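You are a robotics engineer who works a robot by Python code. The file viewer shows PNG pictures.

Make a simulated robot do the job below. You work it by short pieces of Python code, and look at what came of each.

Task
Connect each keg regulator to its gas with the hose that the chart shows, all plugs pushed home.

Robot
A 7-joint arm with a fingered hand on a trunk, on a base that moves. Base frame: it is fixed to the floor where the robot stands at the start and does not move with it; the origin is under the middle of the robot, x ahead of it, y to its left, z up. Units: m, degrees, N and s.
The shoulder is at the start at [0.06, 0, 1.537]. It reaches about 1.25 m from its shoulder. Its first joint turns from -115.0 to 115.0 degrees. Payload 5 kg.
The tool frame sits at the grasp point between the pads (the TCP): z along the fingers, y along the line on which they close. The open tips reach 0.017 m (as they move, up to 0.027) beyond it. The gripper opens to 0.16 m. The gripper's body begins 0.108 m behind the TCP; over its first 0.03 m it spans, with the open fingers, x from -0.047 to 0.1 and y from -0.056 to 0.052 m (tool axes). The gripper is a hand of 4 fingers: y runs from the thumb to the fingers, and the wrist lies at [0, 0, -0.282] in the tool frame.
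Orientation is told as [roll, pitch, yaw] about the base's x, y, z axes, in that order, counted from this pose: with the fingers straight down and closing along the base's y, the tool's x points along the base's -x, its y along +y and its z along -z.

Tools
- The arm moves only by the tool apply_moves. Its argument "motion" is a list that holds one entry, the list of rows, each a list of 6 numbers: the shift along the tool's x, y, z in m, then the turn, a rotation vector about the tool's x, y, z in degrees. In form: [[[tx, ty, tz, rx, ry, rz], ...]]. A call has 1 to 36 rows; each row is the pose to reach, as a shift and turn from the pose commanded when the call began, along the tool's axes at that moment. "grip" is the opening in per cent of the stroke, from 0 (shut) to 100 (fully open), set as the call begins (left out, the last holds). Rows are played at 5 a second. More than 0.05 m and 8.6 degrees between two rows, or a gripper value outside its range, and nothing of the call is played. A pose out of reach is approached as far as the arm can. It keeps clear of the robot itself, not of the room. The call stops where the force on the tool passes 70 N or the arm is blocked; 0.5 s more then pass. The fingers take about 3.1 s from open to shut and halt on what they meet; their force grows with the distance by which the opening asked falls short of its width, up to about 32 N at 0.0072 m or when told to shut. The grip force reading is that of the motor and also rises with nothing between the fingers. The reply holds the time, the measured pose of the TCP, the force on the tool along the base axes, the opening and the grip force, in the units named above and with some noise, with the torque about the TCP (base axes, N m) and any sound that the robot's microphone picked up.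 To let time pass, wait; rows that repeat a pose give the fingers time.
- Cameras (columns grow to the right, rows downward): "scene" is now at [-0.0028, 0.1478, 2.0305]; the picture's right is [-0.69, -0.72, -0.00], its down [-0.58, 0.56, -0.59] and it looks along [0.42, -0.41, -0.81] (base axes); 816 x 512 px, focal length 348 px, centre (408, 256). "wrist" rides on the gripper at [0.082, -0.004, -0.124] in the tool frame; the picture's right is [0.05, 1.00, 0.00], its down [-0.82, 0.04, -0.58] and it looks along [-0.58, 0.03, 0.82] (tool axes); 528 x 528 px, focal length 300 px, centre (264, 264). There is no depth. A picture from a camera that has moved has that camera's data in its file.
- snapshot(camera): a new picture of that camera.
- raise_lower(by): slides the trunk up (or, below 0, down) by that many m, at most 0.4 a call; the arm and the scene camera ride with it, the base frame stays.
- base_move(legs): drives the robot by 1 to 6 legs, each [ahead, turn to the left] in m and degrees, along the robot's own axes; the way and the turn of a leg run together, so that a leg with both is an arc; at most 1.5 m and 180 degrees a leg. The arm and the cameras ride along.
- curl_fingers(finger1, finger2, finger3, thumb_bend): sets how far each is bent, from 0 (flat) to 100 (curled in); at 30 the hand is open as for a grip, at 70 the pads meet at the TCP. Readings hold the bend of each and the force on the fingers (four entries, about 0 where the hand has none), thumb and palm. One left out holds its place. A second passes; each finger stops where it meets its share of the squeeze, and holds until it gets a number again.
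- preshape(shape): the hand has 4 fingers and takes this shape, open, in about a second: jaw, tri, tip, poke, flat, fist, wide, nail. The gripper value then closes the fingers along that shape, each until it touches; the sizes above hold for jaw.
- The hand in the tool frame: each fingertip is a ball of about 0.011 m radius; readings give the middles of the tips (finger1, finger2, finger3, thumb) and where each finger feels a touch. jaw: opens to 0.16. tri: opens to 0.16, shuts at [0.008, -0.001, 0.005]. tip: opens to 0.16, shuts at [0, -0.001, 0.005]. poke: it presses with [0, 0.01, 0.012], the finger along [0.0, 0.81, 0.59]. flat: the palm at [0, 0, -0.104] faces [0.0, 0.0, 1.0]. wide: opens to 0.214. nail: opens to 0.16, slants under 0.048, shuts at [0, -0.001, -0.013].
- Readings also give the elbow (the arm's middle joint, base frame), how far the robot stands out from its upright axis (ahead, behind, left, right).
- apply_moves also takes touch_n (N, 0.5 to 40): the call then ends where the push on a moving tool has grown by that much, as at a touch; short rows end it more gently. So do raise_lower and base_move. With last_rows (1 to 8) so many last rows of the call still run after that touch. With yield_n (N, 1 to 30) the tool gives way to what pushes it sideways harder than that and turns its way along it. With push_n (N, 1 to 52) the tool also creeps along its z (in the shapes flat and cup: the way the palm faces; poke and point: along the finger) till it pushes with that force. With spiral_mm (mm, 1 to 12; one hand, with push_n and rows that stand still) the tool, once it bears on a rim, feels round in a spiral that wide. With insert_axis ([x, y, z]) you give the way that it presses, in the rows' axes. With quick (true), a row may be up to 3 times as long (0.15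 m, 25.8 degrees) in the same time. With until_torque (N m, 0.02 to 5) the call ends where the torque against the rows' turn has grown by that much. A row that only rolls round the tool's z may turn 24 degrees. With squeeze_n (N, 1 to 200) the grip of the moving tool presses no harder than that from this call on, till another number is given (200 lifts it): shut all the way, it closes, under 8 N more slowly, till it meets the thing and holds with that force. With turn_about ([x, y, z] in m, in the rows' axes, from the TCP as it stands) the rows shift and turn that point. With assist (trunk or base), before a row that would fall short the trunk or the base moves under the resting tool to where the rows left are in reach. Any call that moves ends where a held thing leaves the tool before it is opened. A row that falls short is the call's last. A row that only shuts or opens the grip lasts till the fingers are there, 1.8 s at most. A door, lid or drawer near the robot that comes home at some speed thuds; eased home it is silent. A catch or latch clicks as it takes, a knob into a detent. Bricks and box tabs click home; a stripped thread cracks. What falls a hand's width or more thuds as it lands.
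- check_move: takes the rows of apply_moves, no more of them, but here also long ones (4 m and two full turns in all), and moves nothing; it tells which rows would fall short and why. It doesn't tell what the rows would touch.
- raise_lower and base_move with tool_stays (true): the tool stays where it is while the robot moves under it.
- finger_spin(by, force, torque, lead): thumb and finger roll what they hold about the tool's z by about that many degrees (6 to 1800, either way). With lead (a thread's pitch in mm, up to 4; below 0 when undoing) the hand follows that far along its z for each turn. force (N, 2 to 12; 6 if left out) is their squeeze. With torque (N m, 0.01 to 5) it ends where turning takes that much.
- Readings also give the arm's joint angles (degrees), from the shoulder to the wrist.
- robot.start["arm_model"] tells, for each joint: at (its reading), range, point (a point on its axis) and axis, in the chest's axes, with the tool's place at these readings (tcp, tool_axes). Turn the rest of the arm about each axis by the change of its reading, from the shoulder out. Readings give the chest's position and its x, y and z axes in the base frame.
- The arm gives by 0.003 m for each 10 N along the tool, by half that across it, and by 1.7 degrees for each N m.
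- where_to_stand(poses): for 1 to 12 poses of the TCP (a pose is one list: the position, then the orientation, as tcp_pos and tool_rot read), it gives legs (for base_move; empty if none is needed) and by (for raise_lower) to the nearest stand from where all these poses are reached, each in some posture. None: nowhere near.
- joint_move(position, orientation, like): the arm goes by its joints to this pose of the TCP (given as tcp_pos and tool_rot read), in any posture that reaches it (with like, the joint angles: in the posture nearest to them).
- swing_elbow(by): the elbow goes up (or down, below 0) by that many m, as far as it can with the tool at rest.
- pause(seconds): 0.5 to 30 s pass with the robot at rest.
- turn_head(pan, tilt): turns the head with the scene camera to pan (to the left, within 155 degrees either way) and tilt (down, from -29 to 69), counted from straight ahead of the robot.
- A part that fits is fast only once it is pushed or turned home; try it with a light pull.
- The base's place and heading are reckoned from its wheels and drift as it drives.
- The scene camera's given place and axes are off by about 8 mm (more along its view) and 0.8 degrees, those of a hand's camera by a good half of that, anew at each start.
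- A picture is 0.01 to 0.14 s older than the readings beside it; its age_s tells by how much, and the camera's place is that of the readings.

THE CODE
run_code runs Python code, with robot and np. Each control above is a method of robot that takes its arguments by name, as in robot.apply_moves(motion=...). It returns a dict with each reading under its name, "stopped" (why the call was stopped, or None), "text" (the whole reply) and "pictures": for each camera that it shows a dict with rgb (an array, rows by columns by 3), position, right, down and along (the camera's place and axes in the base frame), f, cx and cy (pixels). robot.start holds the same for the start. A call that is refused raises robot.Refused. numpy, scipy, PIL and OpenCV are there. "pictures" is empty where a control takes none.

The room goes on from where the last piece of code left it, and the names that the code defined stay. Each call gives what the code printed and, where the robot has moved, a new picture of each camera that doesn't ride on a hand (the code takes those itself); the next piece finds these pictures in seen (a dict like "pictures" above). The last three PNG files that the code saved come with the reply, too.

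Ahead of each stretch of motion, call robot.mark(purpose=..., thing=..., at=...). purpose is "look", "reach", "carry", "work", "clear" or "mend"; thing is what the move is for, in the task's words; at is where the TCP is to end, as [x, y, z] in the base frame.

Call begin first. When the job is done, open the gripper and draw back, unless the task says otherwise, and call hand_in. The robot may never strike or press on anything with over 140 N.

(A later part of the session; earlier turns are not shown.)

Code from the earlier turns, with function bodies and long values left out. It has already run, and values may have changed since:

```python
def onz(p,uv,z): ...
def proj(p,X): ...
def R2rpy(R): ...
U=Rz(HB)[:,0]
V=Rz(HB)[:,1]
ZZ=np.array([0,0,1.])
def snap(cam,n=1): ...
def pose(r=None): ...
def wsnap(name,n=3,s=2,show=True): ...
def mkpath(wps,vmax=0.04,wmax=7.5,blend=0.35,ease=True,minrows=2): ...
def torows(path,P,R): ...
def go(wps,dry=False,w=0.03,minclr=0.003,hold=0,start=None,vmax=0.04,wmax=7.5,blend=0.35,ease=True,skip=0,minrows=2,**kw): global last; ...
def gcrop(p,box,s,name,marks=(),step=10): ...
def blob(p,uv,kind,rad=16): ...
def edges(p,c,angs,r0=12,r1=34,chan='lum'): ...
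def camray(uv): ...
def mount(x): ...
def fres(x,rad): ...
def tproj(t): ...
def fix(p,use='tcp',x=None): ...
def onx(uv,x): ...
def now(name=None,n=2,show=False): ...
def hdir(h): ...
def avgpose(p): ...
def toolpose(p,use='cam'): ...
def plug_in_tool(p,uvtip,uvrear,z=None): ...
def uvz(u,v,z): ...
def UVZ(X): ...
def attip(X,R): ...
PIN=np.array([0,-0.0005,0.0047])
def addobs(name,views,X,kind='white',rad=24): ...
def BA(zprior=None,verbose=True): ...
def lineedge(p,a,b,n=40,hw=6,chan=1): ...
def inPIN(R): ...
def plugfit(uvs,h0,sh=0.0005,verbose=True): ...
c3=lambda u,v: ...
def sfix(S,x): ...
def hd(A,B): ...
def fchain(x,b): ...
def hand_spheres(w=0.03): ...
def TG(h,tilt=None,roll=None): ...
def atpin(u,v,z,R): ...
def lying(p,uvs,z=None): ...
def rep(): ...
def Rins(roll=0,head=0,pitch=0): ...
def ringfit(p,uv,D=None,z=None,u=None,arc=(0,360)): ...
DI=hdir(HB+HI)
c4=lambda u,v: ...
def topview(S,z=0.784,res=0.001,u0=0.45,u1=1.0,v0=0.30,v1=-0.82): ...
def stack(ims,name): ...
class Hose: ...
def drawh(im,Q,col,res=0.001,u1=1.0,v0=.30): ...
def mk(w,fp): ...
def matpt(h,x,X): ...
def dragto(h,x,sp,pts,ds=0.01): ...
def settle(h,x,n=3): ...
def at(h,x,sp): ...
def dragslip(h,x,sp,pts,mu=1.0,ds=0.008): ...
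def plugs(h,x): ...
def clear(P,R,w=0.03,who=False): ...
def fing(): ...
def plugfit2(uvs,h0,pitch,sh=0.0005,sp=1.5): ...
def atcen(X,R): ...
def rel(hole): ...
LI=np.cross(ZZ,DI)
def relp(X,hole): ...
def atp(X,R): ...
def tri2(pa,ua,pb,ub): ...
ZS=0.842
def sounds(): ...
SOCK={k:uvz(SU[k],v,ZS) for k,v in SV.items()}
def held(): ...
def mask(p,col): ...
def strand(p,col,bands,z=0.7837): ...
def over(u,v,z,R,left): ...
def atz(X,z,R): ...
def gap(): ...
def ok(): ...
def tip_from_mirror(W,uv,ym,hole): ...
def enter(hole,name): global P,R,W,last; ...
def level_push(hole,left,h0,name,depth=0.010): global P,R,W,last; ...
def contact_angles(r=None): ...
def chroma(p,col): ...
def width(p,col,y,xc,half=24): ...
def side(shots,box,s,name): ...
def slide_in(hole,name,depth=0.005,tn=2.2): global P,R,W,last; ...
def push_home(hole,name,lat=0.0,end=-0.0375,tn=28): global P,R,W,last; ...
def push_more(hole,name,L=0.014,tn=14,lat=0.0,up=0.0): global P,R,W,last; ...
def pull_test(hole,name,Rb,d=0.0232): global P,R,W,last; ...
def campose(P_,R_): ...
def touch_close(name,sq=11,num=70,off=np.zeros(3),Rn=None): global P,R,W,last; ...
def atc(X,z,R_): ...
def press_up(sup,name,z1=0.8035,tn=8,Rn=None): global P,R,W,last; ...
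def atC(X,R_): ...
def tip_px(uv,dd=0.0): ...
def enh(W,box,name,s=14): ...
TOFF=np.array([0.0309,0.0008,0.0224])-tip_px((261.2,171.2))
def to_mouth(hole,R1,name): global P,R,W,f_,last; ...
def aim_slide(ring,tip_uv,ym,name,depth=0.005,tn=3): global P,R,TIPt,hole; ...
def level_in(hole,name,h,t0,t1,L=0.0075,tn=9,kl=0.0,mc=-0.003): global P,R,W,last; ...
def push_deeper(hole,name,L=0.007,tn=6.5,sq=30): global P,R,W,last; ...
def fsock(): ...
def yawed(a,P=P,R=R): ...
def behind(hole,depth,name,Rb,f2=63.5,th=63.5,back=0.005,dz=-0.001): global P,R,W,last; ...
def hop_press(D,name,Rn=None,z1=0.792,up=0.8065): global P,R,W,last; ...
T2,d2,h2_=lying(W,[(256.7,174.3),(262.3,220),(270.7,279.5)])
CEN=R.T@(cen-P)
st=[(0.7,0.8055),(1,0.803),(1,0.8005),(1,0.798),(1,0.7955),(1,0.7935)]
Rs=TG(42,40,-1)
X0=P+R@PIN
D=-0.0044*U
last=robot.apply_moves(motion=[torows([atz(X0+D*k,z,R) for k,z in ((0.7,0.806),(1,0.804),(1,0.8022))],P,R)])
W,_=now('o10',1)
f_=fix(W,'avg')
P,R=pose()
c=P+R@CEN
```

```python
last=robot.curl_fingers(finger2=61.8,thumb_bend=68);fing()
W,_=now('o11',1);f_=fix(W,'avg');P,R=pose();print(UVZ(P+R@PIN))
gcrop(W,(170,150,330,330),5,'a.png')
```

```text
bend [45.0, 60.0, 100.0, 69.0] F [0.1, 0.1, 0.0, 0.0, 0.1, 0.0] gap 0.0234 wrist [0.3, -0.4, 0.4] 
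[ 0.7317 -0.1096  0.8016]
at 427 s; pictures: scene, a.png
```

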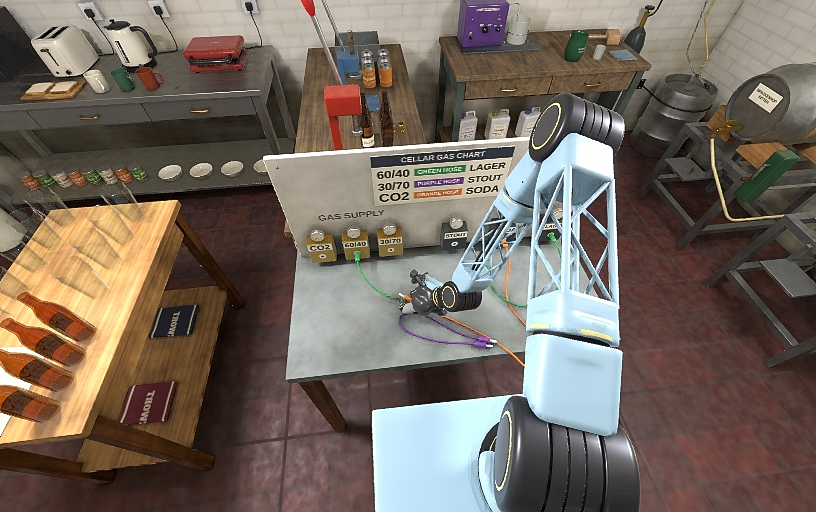

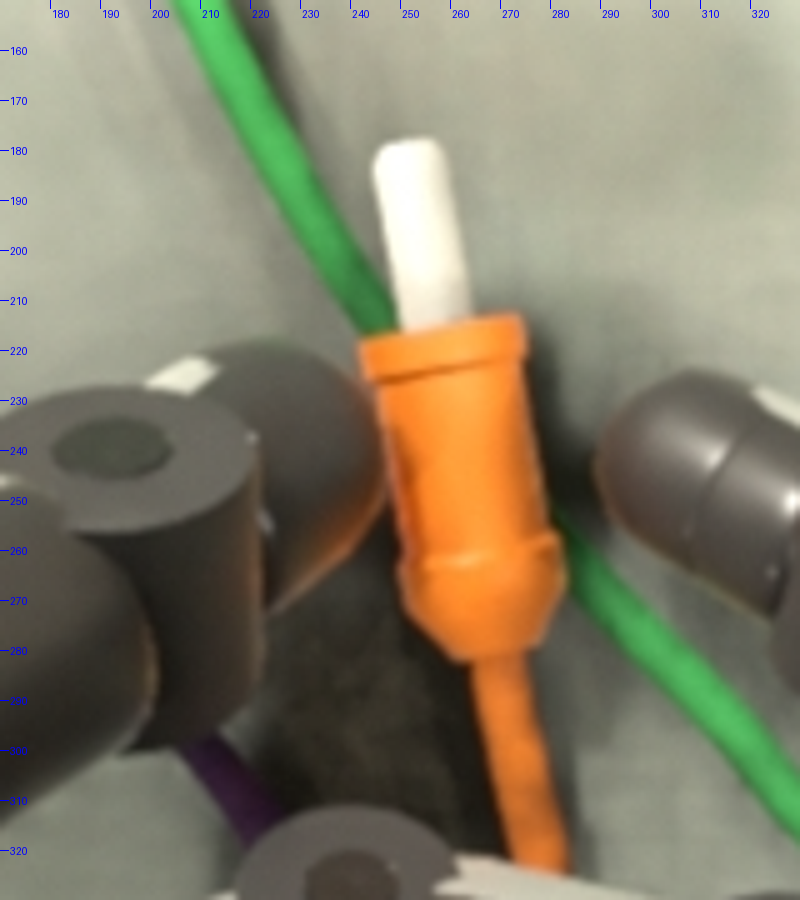

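```python
P,R=pose();X0=P+R@PIN;D=-0.0012*d2
last=robot.apply_moves(motion=[torows([atz(X0+D*k,z,R) for k,z in ((0.5,0.7995),(1,0.7977),(1,0.7963))],P,R)],touch_n=2.5,squeeze_n=14);print(last['stopped']);fing()
W,_=now('o12',1);P,R=pose();print(UVZ(P+R@PIN));gcrop(W,(170,150,330,330),5,'b.png')
```

```text
None
bend [45.0, 61.0, 100.0, 69.0] F [0.0, 0.0, 0.1, 0.0, 0.2, 0.0] gap 0.0219 wrist [0.1, 1.0, -0.2] 
[ 0.7329 -0.1109  0.7967]
at 428 s; pictures: scene, b.png
```

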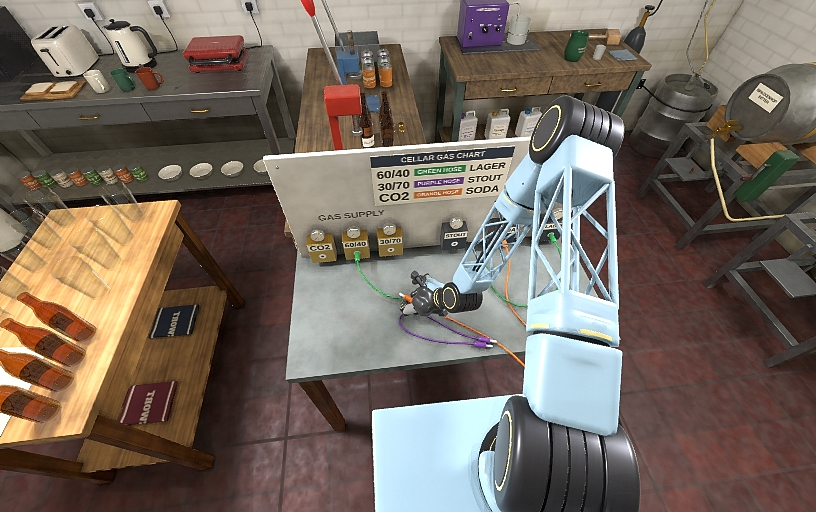

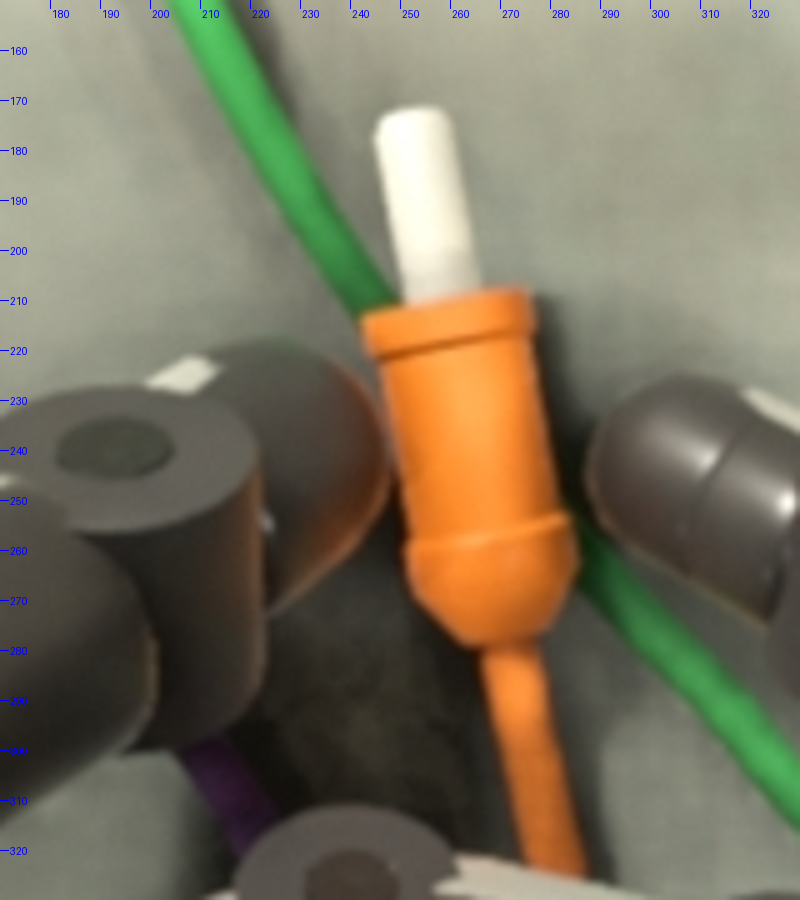

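```python
last=robot.curl_fingers(finger2=70,thumb_bend=70);fing()
W,_=now('o13',1);P,R=pose();print(UVZ(P+R@PIN));gcrop(W,(170,150,330,330),5,'b.png')
```

```text
bend [45.0, 62.0, 100.0, 70.0] F [0.0, 5.6, 0.0, 0.0, 2.8, 0.1] gap 0.016 wrist [-0.3, -0.7, 2.7] 
[ 0.7321 -0.1114  0.797 ]
at 429 s; pictures: scene, b.png
```

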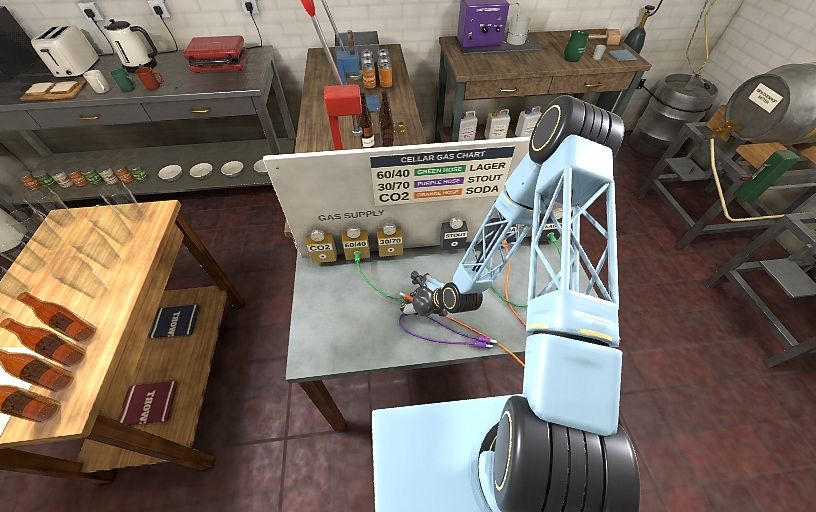

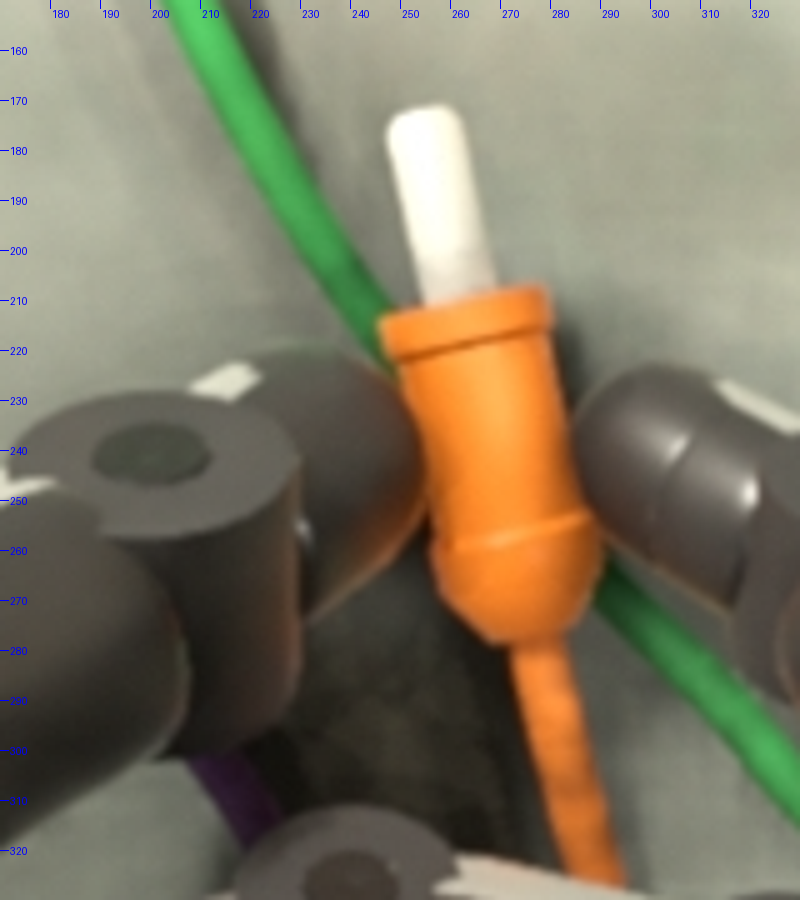

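```python
P,R=pose();CEN=(np.array(last['fingertips'][1])+np.array(last['fingertips'][3]))/2;c=P+R@CEN
hole=SOCK['co2'].copy();hole[2]=ZS;print(UVZ(hole))
Rl=TG(-10,38,-0.5)
robot.mark(purpose='carry',thing='orange hose plug to the CO2 socket',at=[float(x) for x in atC(hole-0.054*DI,Rl)[0]])
go([atC(c+0.008*ZZ,R),atC(c+0.024*ZZ+0.008*V+0.003*U,R)],start=(P,R),vmax=0.007,w=0.016,ease=False);fing()
W,_=now('o14',1);P,R=pose();print(UVZ(P+R@PIN));gcrop(W,(170,150,330,330),5,'b.png')
```

```text
[0.9104 0.1728 0.842 ]
4 rows, clearance {'table': 0.0092, 'board/blocks': 0.1088}
{'stopped': None, 'time': 430.3, 'tcp_pos': [0.6973, -0.2507, 0.8253], 'tool_rot': [-1.4, 40.0, -150.5], 'wrist_force': [-1.1, -0.1, -0.2], 'wrist_torque': [0.0, 0.02, -0.04], 'gripper_width': 0.0642, 'finger_force': 2.2, 'joint angles': [19.4, 65.5, 20.1, 128.1, -24.8, -37.9, 56.7]}
bend [45.0, 62.0, 100.0, 70.0] F [0.1, 2.1, 0.1, 0.0, 2.0, 0.1] gap 0.0163 wrist [-1.1, -0.1, -0.2] 
[ 0.7355 -0.1016  0.8217]
at 430 s; pictures: scene, b.png
```

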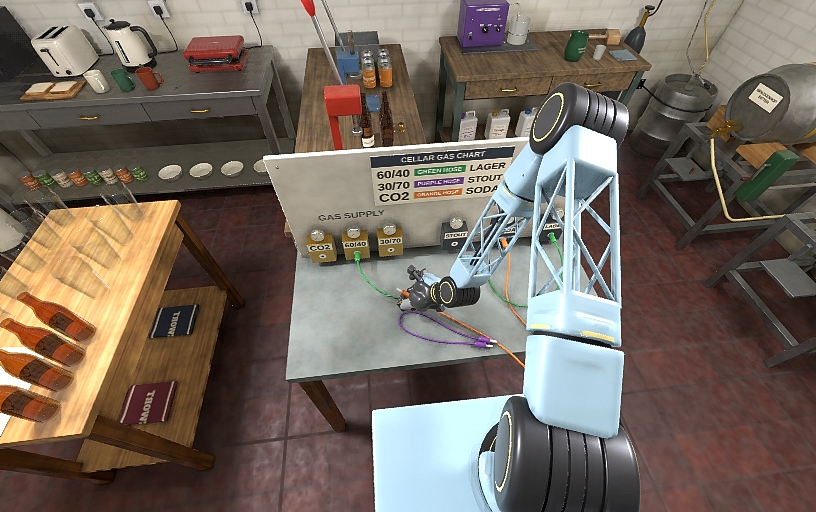

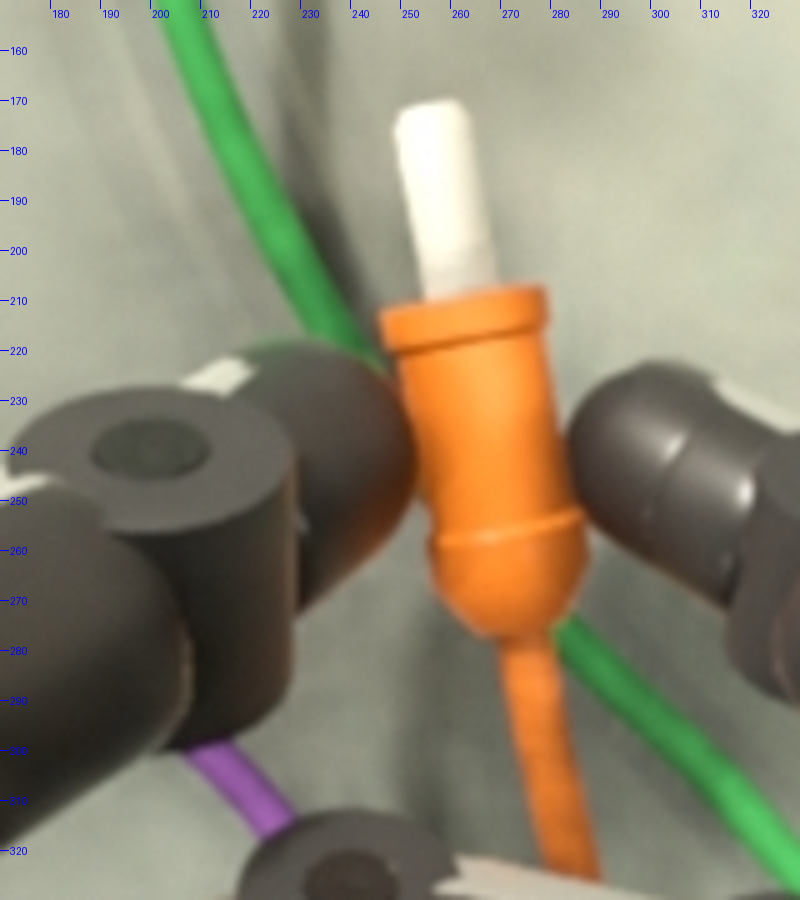

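```python
last=robot.curl_fingers(finger2=70,thumb_bend=70.6);fing()
W,_=now('o15',1);P,R=pose();gcrop(W,(170,150,330,330),5,'b.png')
```

```text
bend [45.0, 62.0, 100.0, 70.0] F [0.0, 5.4, 0.0, 0.1, 5.3, 0.0] gap 0.0144 wrist [-0.1, -0.3, -0.8]
at 431 s; pictures: scene, b.png
```

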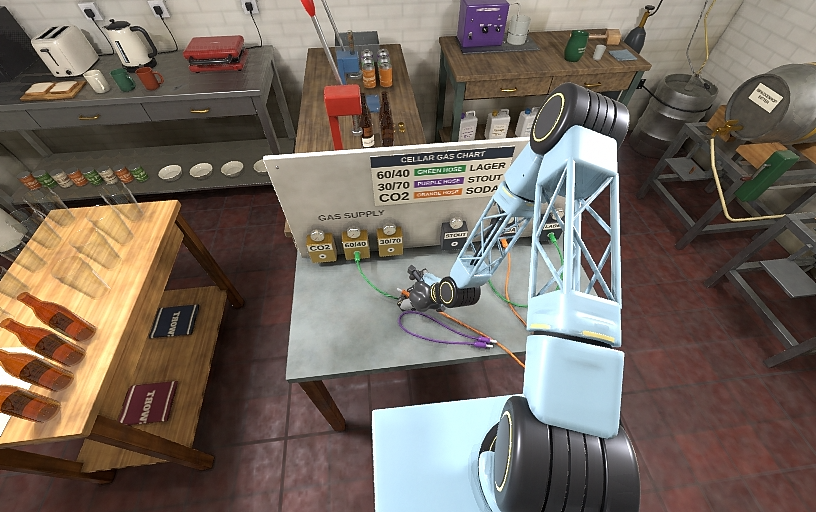

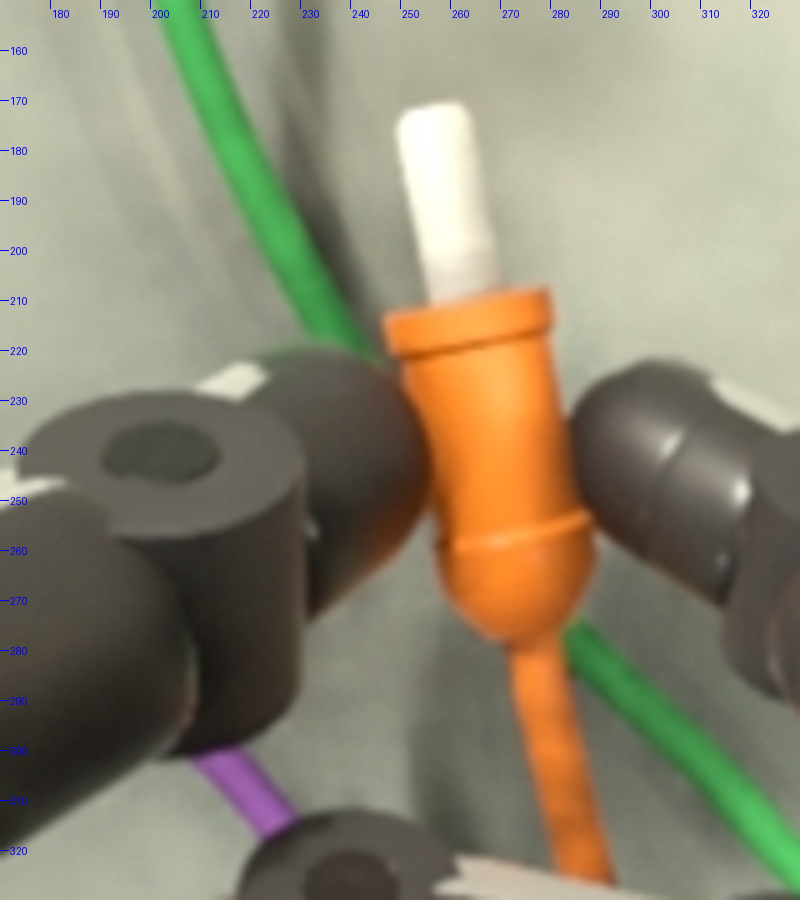

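```python
P,R=pose();CEN=(np.array(last['fingertips'][1])+np.array(last['fingertips'][3]))/2
Rl=TG(-11,37,-0.5)
wps=[atC(uvz(0.742,-0.02,0.85),TG(40,41,-1)),atC(uvz(0.755,0.12,0.858),TG(25,41,-1)),atC(uvz(0.795,0.198,0.85),TG(0,39,-1)),atC(hole-0.054*DI-0.005*ZZ,Rl)]
go(wps,start=(P,R),vmax=0.025,wmax=6,w=0.016,dry=True)
go(wps,start=(P,R),vmax=0.025,wmax=6,w=0.016);fing()
W,_=now('o16',2,True);S=snap('scene',2);topview(S).save('t.png');gcrop(W,(205,90,325,300),5,'a.png')
P,R=pose();print(relp(P+R@CEN,hole))
```

```text
18 rows, clearance {'table': 0.0312, 'board/blocks': 0.0293}
every row is in reach
fingertips at the last pose, as now bent (base frame): [[0.874, -0.065, 0.854], [0.868, -0.024, 0.833], [0.83, 0.046, 0.865], [0.879, 0.011, 0.838]]
18 rows, clearance {'table': 0.0312, 'board/blocks': 0.0293}
{'stopped': None, 'time': 435.5, 'tcp_pos': [0.8738, 0.0012, 0.841], 'tool_rot': [-0.6, 37.0, 156.9], 'wrist_force': [0.1, 0.2, 0.2], 'wrist_torque': [0.01, 0.02, -0.02], 'gripper_width': 0.0664, 'finger_force': 4.3, 'joint angles': [-22.6, 68.7, 25.6, 94.1, 71.6, -47.0, 47.4]}
bend [45.0, 63.0, 100.0, 70.0] F [0.1, 4.1, 0.1, 0.1, 4.0, 0.1] gap 0.015 wrist [0.1, 0.2, 0.2] 
[-0.0524 -0.0003 -0.0062]
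at 438 s; pictures: scene, w.png, t.png, a.png
```

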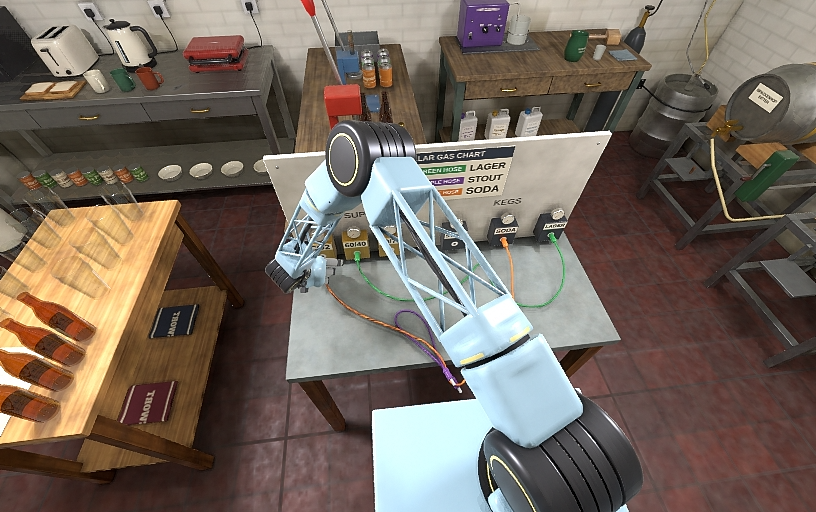

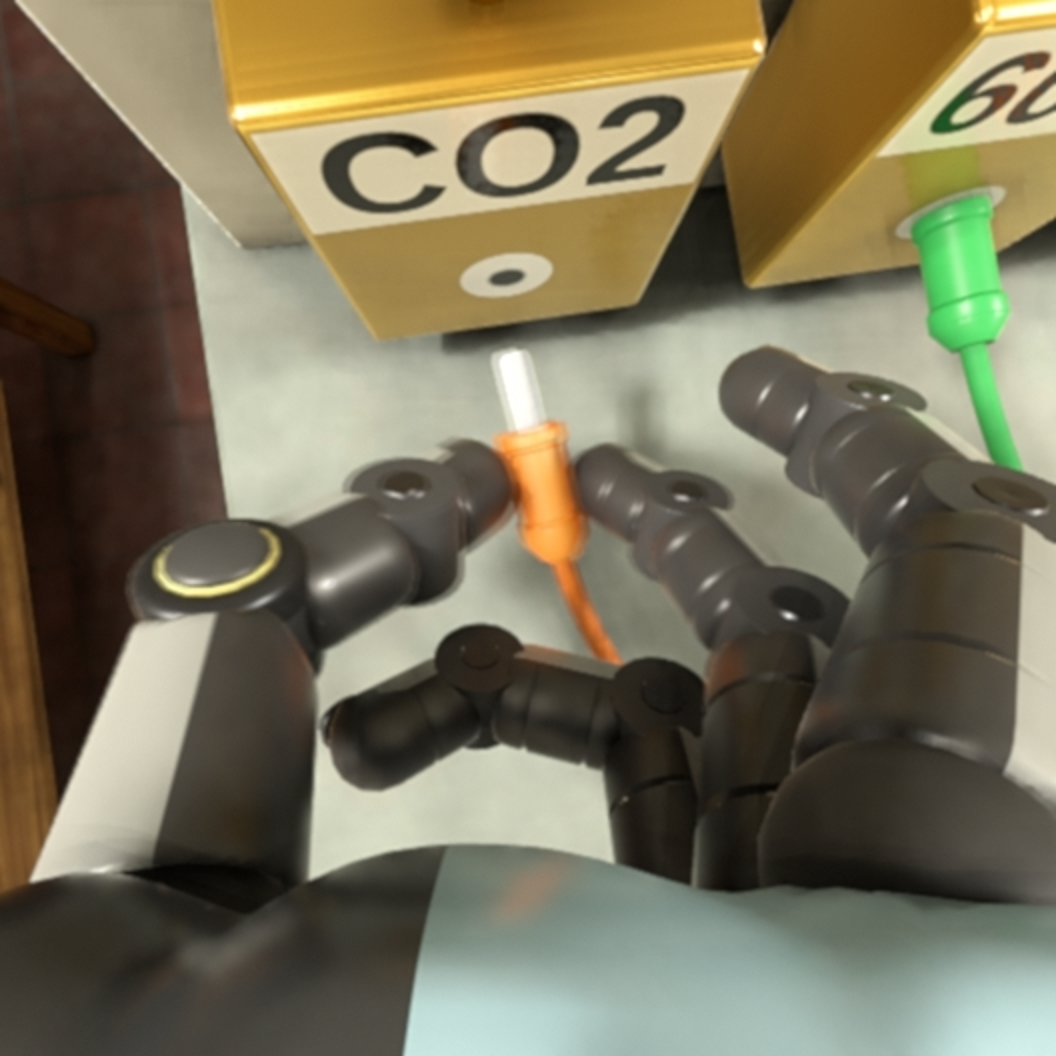

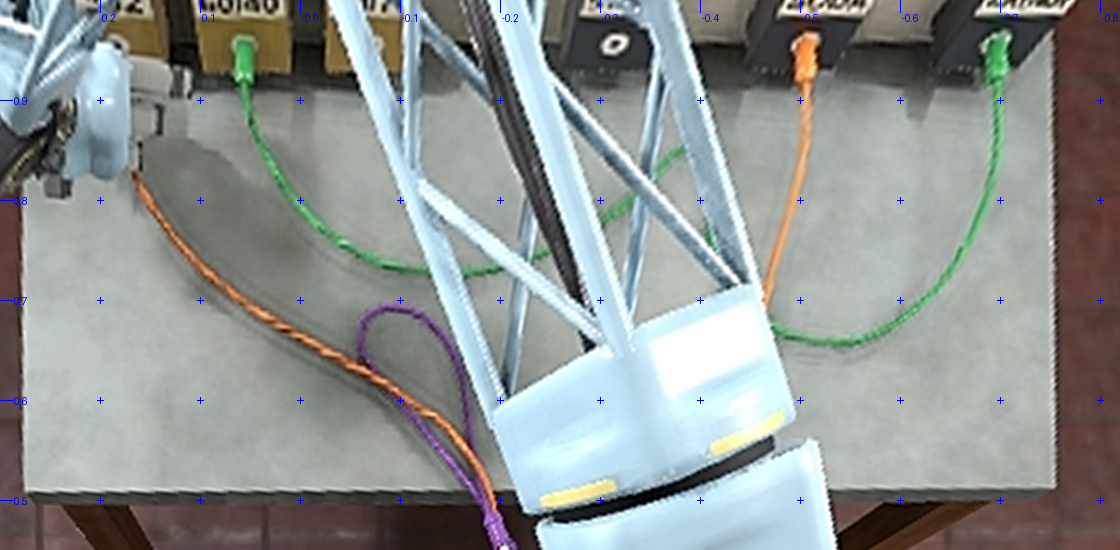

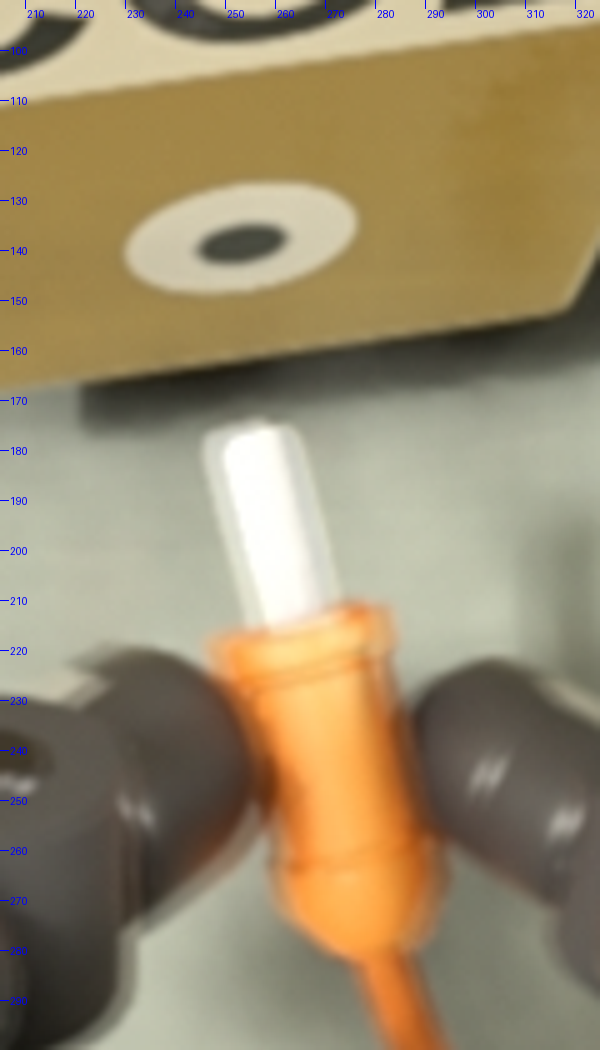

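```python
S1=snap('scene',1);gcrop(S1,(380,290,500,410),7,'a.png')
W,_=now('o17',1);gcrop(W,(205,90,325,300),5,'w.png')
S2=snap('scene',1);gcrop(S2,(380,290,500,410),7,'b.png')
```

```text
at 443 s; pictures: a.png, w.png, b.png
```

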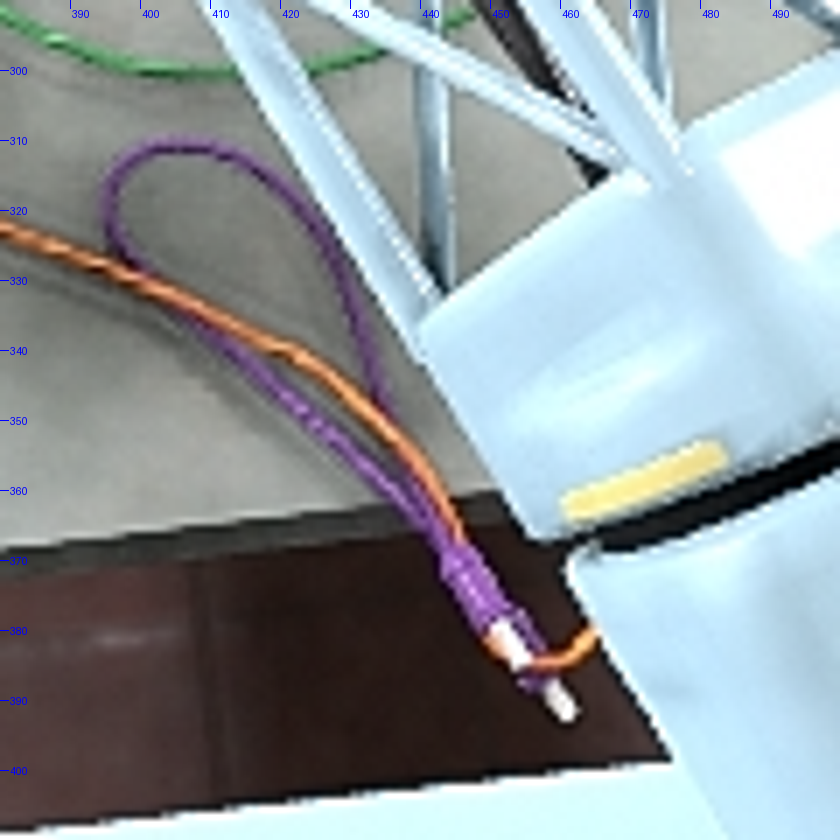

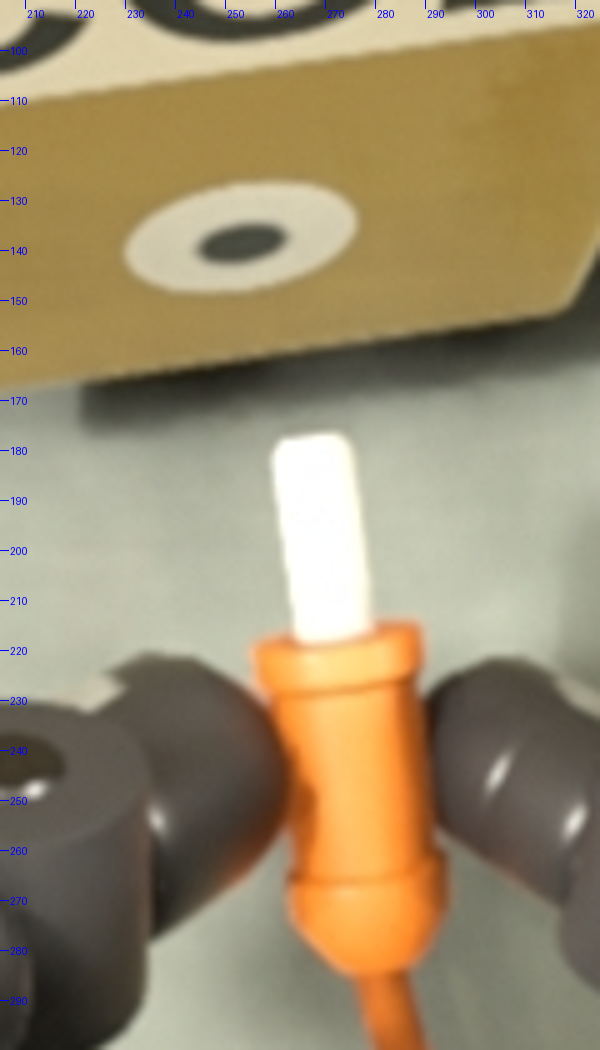

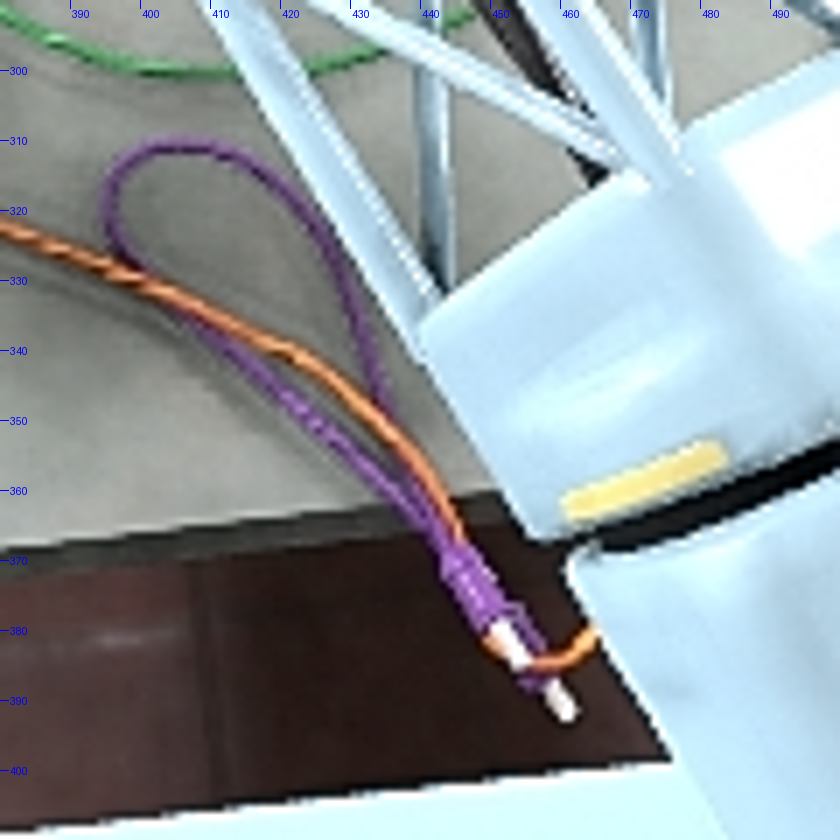

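```python
f_=fix(W,'avg');P,R=pose()
h2=onz(f_,(253.3,138.8),ZS);print(relp(h2,hole));hole=h2
TIPt=tip_px((267.3,176.3),-0.0035)+TOFF;print(TIPt,relp(P+R@TIPt,hole),relp(P+R@PIN,hole))
def to_mouth(hole,R1,name,n=1):
    global last,P,R,W,f_
    P,R=pose()
    go([attip(hole-0.0045*DI,R1)],start=(P,R),vmax=0.005,wmax=2.0,w=0.016,minclr=-0.002,ease=False);fing()
    P,R=pose();print('tip',relp(P+R@TIPt,hole),'pinch',relp(P+R@PIN,hole))
    W,st=now(name,n);f_=fix(W,'avg')
    gcrop(W,(215,120,325,300),6,'a.png',step=5)
to_mouth(hole,TG(-10.5,32,-0.5),'o18')
```

```text
[-0.0003 -0.0009  0.    ]
[0.0302 0.0039 0.0175] [-0.0216 -0.0037  0.0032] [-0.0517  0.0072 -0.0047]
4 rows, clearance {'table': 0.0426, 'board/blocks': 0.0105}
{'stopped': None, 'time': 446.7, 'tcp_pos': [0.89, 0.0023, 0.8417], 'tool_rot': [-0.8, 32.1, 157.4], 'wrist_force': [0.0, 0.0, -1.1], 'wrist_torque': [0.0, 0.01, 0.03], 'gripper_width': 0.0593, 'finger_force': 6.8, 'joint angles': [-20.0, 69.0, 27.2, 90.6, 78.6, -42.9, 37.5]}
bend [45.0, 61.0, 100.0, 71.0] F [0.1, 6.8, 0.1, 0.0, 6.7, 0.0] gap 0.013 wrist [0.0, 0.0, -1.1] 
tip [-0.0055  0.0007  0.0009] pinch [-0.0364  0.0115 -0.0043]
at 447 s; pictures: scene, a.png
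```

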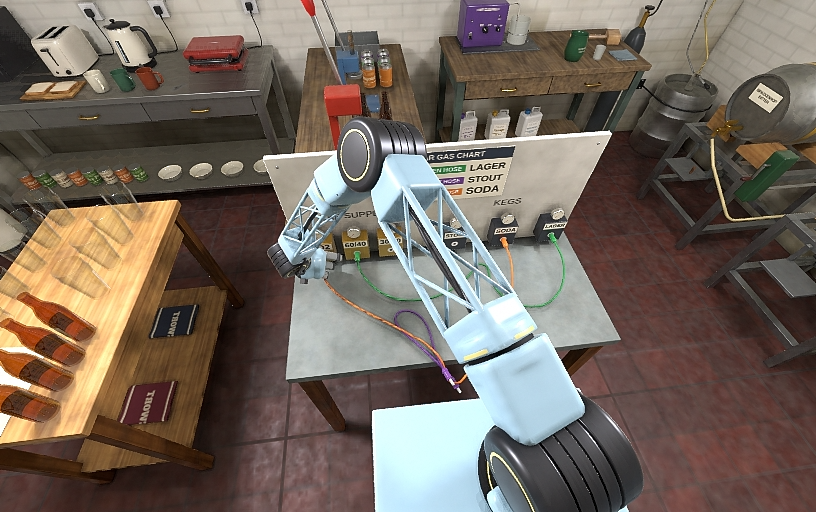

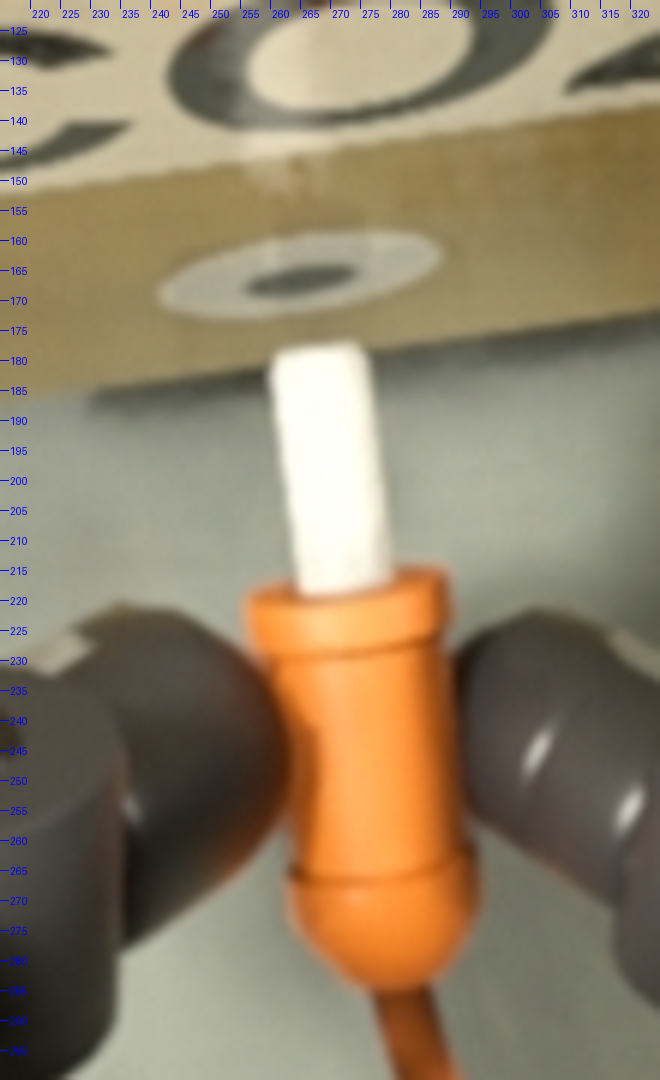

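```python
h2=onz(f_,(265.1,166.7),ZS);print(relp(h2,hole))
for ym in (149,151,153):print(ym,relp(tip_from_mirror(W,(268.2,177.3),ym,h2),h2))
q=dict(W);b=W['rgb'].astype(float);m=np.median(b[150:156,275:295].reshape(-1,3),0);q['rgb']=np.clip((b-m)*5+90,0,255).astype(np.uint8);gcrop(q,(240,135,295,185),14,'b.png',step=5)
```

```text
[0.0002 0.0003 0.    ]
149 [-0.0066 -0.0004  0.006 ]
151 [-0.0062 -0.0005  0.0042]
153 [-0.0058 -0.0006  0.0024]
at 447 s; pictures: b.png
```

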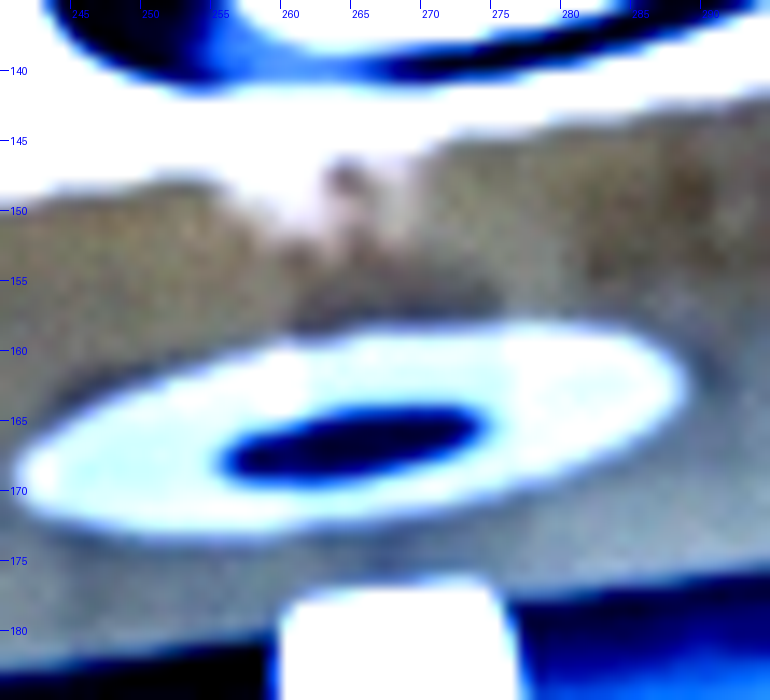

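```python
aim_slide((265.1,166.7),(268.2,177.3),151.3,'o19',depth=0.0045)
```

```text
hole moved [0.0002 0.0003 0.    ]
mirror [-0.0062 -0.0005  0.004 ] prior [-0.0057  0.0004  0.0009] 0.0006900000000000002
None
bend [45.0, 61.0, 100.0, 71.0] F [0.1, 6.8, 0.0, 0.0, 6.6, 0.0] gap 0.0136 wrist [0.1, -1.6, -0.5] 
tip [ 0.0048  0.0003 -0.0017] pinch [-0.0261  0.0119 -0.0067]
at 453 s; pictures: scene, b.png
```

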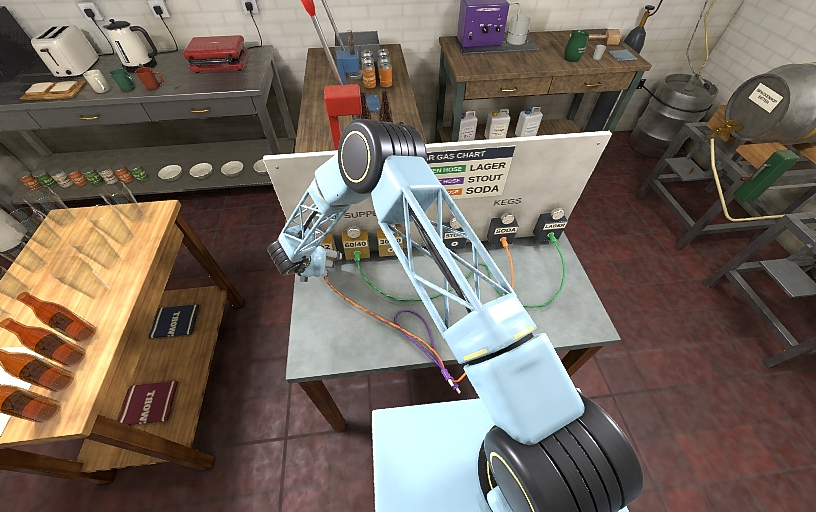

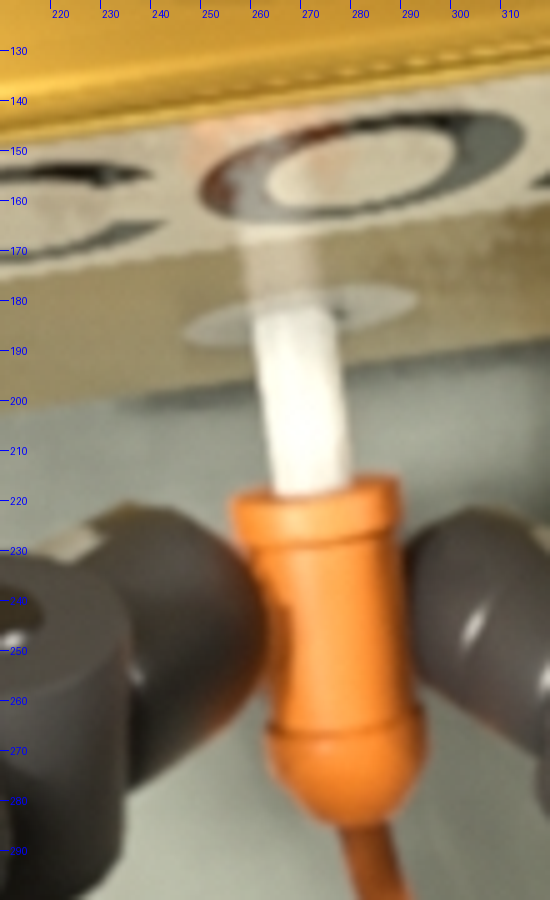

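```python
P,R=pose();e=relp(P+R@PIN,hole)
st=[(0.0005,0.4,29.5),(0.001,0.8,27),(0.002,1,25.5),(0.004,1,25.5),(0.006,1,25.5),(0.008,1,25.5),(0.010,1,25.5)]
path=[atp(hole+(e[0]+d)*DI+(e[1]-0.001*k)*LI+(e[2]+(0.001-e[2])*k)*ZZ,TG(-10.5,t,-0.5)) for d,k,t in st]
print(clear(*path[-1],0.016,True),clear(*path[-3],0.016,True))
robot.mark(purpose='work',thing='orange plug into the CO2 socket',at=[float(x) for x in path[-1][0]])
assert clear(*path[-3],0.016)['board/blocks']>-0.003
last=robot.apply_moves(motion=[torows(path,P,R)],touch_n=7.5);print(last['stopped'],sounds());fing()
P,R=pose();print('pinch',relp(P+R@PIN,hole),fsock())
W,_=now('o20',1,True);gcrop(W,(200,130,320,310),5,'b.png')
```

```text
nearest (array([0.03  , 0.0585, 0.0109]), 0.012) [0.9125 0.1194 0.8498]
nearest (array([0.03  , 0.0585, 0.0109]), 0.012) [0.9085 0.1193 0.8498]
{'table': 0.04865651636611336, 'board/blocks': 0.0004341363427408963} {'table': 0.04865651636611336, 'board/blocks': 0.0006419853326152646}
None []
bend [45.0, 60.0, 100.0, 72.0] F [0.0, 7.0, 0.1, 0.0, 6.8, 0.1] gap 0.0135 wrist [-5.4, 0.0, -1.1] 
pinch [-0.0195  0.0102 -0.0002] [-5.3 -1.  -1.1]
at 455 s; pictures: scene, w.png, b.png
```

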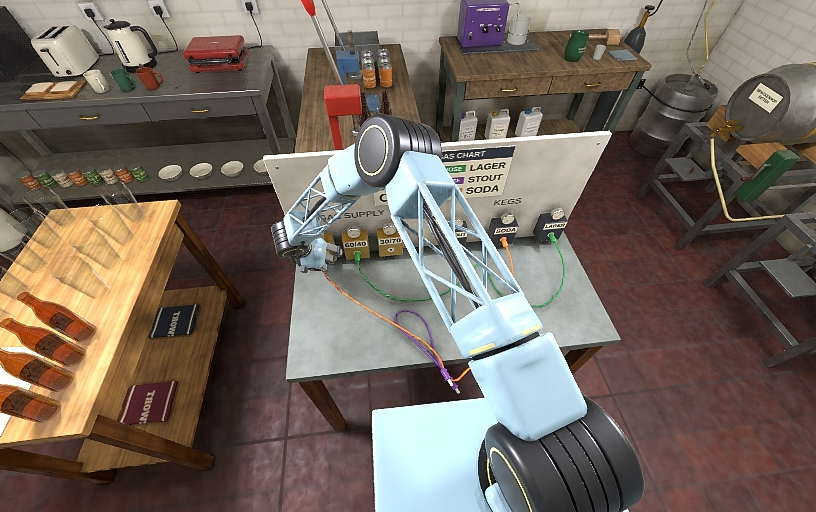

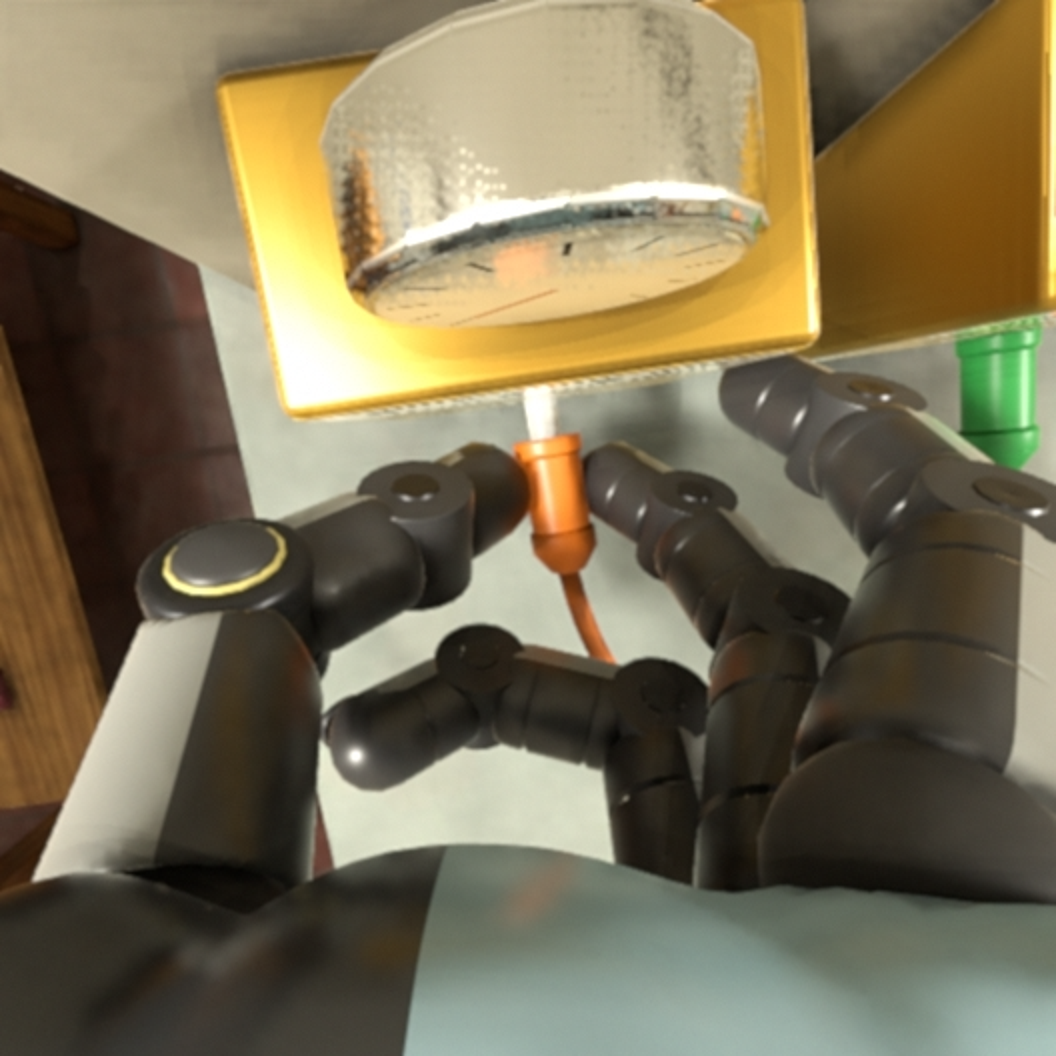

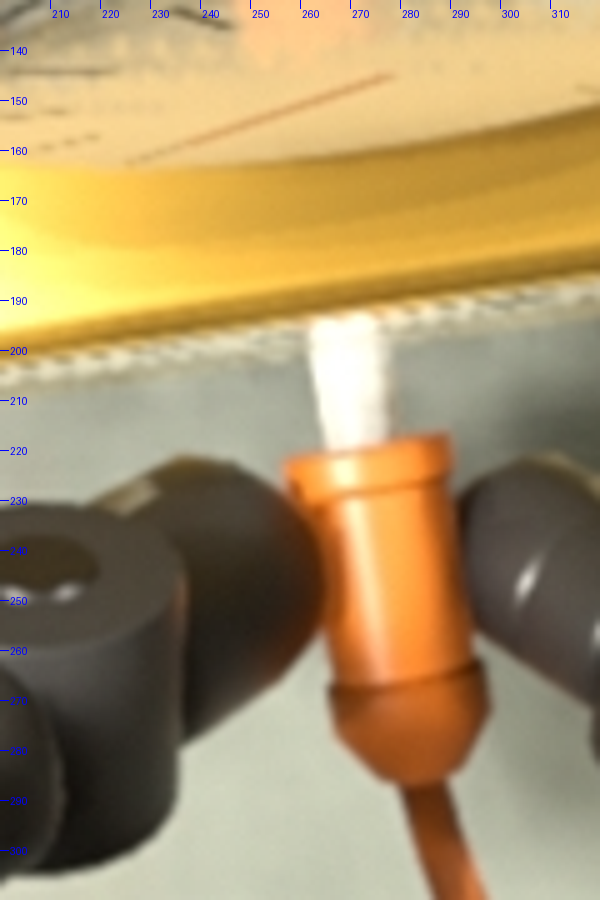

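```python
P,R=pose()
path=[(P+0.0012*k*DI-0.0004*LI,R) for k in range(1,5)]
last=robot.apply_moves(motion=[torows(path,P,R)],touch_n=4);print(last['stopped'],sounds());fing()
P,R=pose();print('pinch',relp(P+R@PIN,hole),fsock())
W,_=now('o21',1);gcrop(W,(200,130,320,310),5,'b.png')
```

```text
None []
bend [45.0, 60.0, 100.0, 72.0] F [0.0, 7.1, 0.1, 0.0, 6.9, 0.1] gap 0.0132 wrist [-7.9, 2.5, -0.6] 
pinch [-0.0141  0.0097  0.0006] [-8.2  1.  -0.6]
at 457 s; pictures: scene, b.png
```

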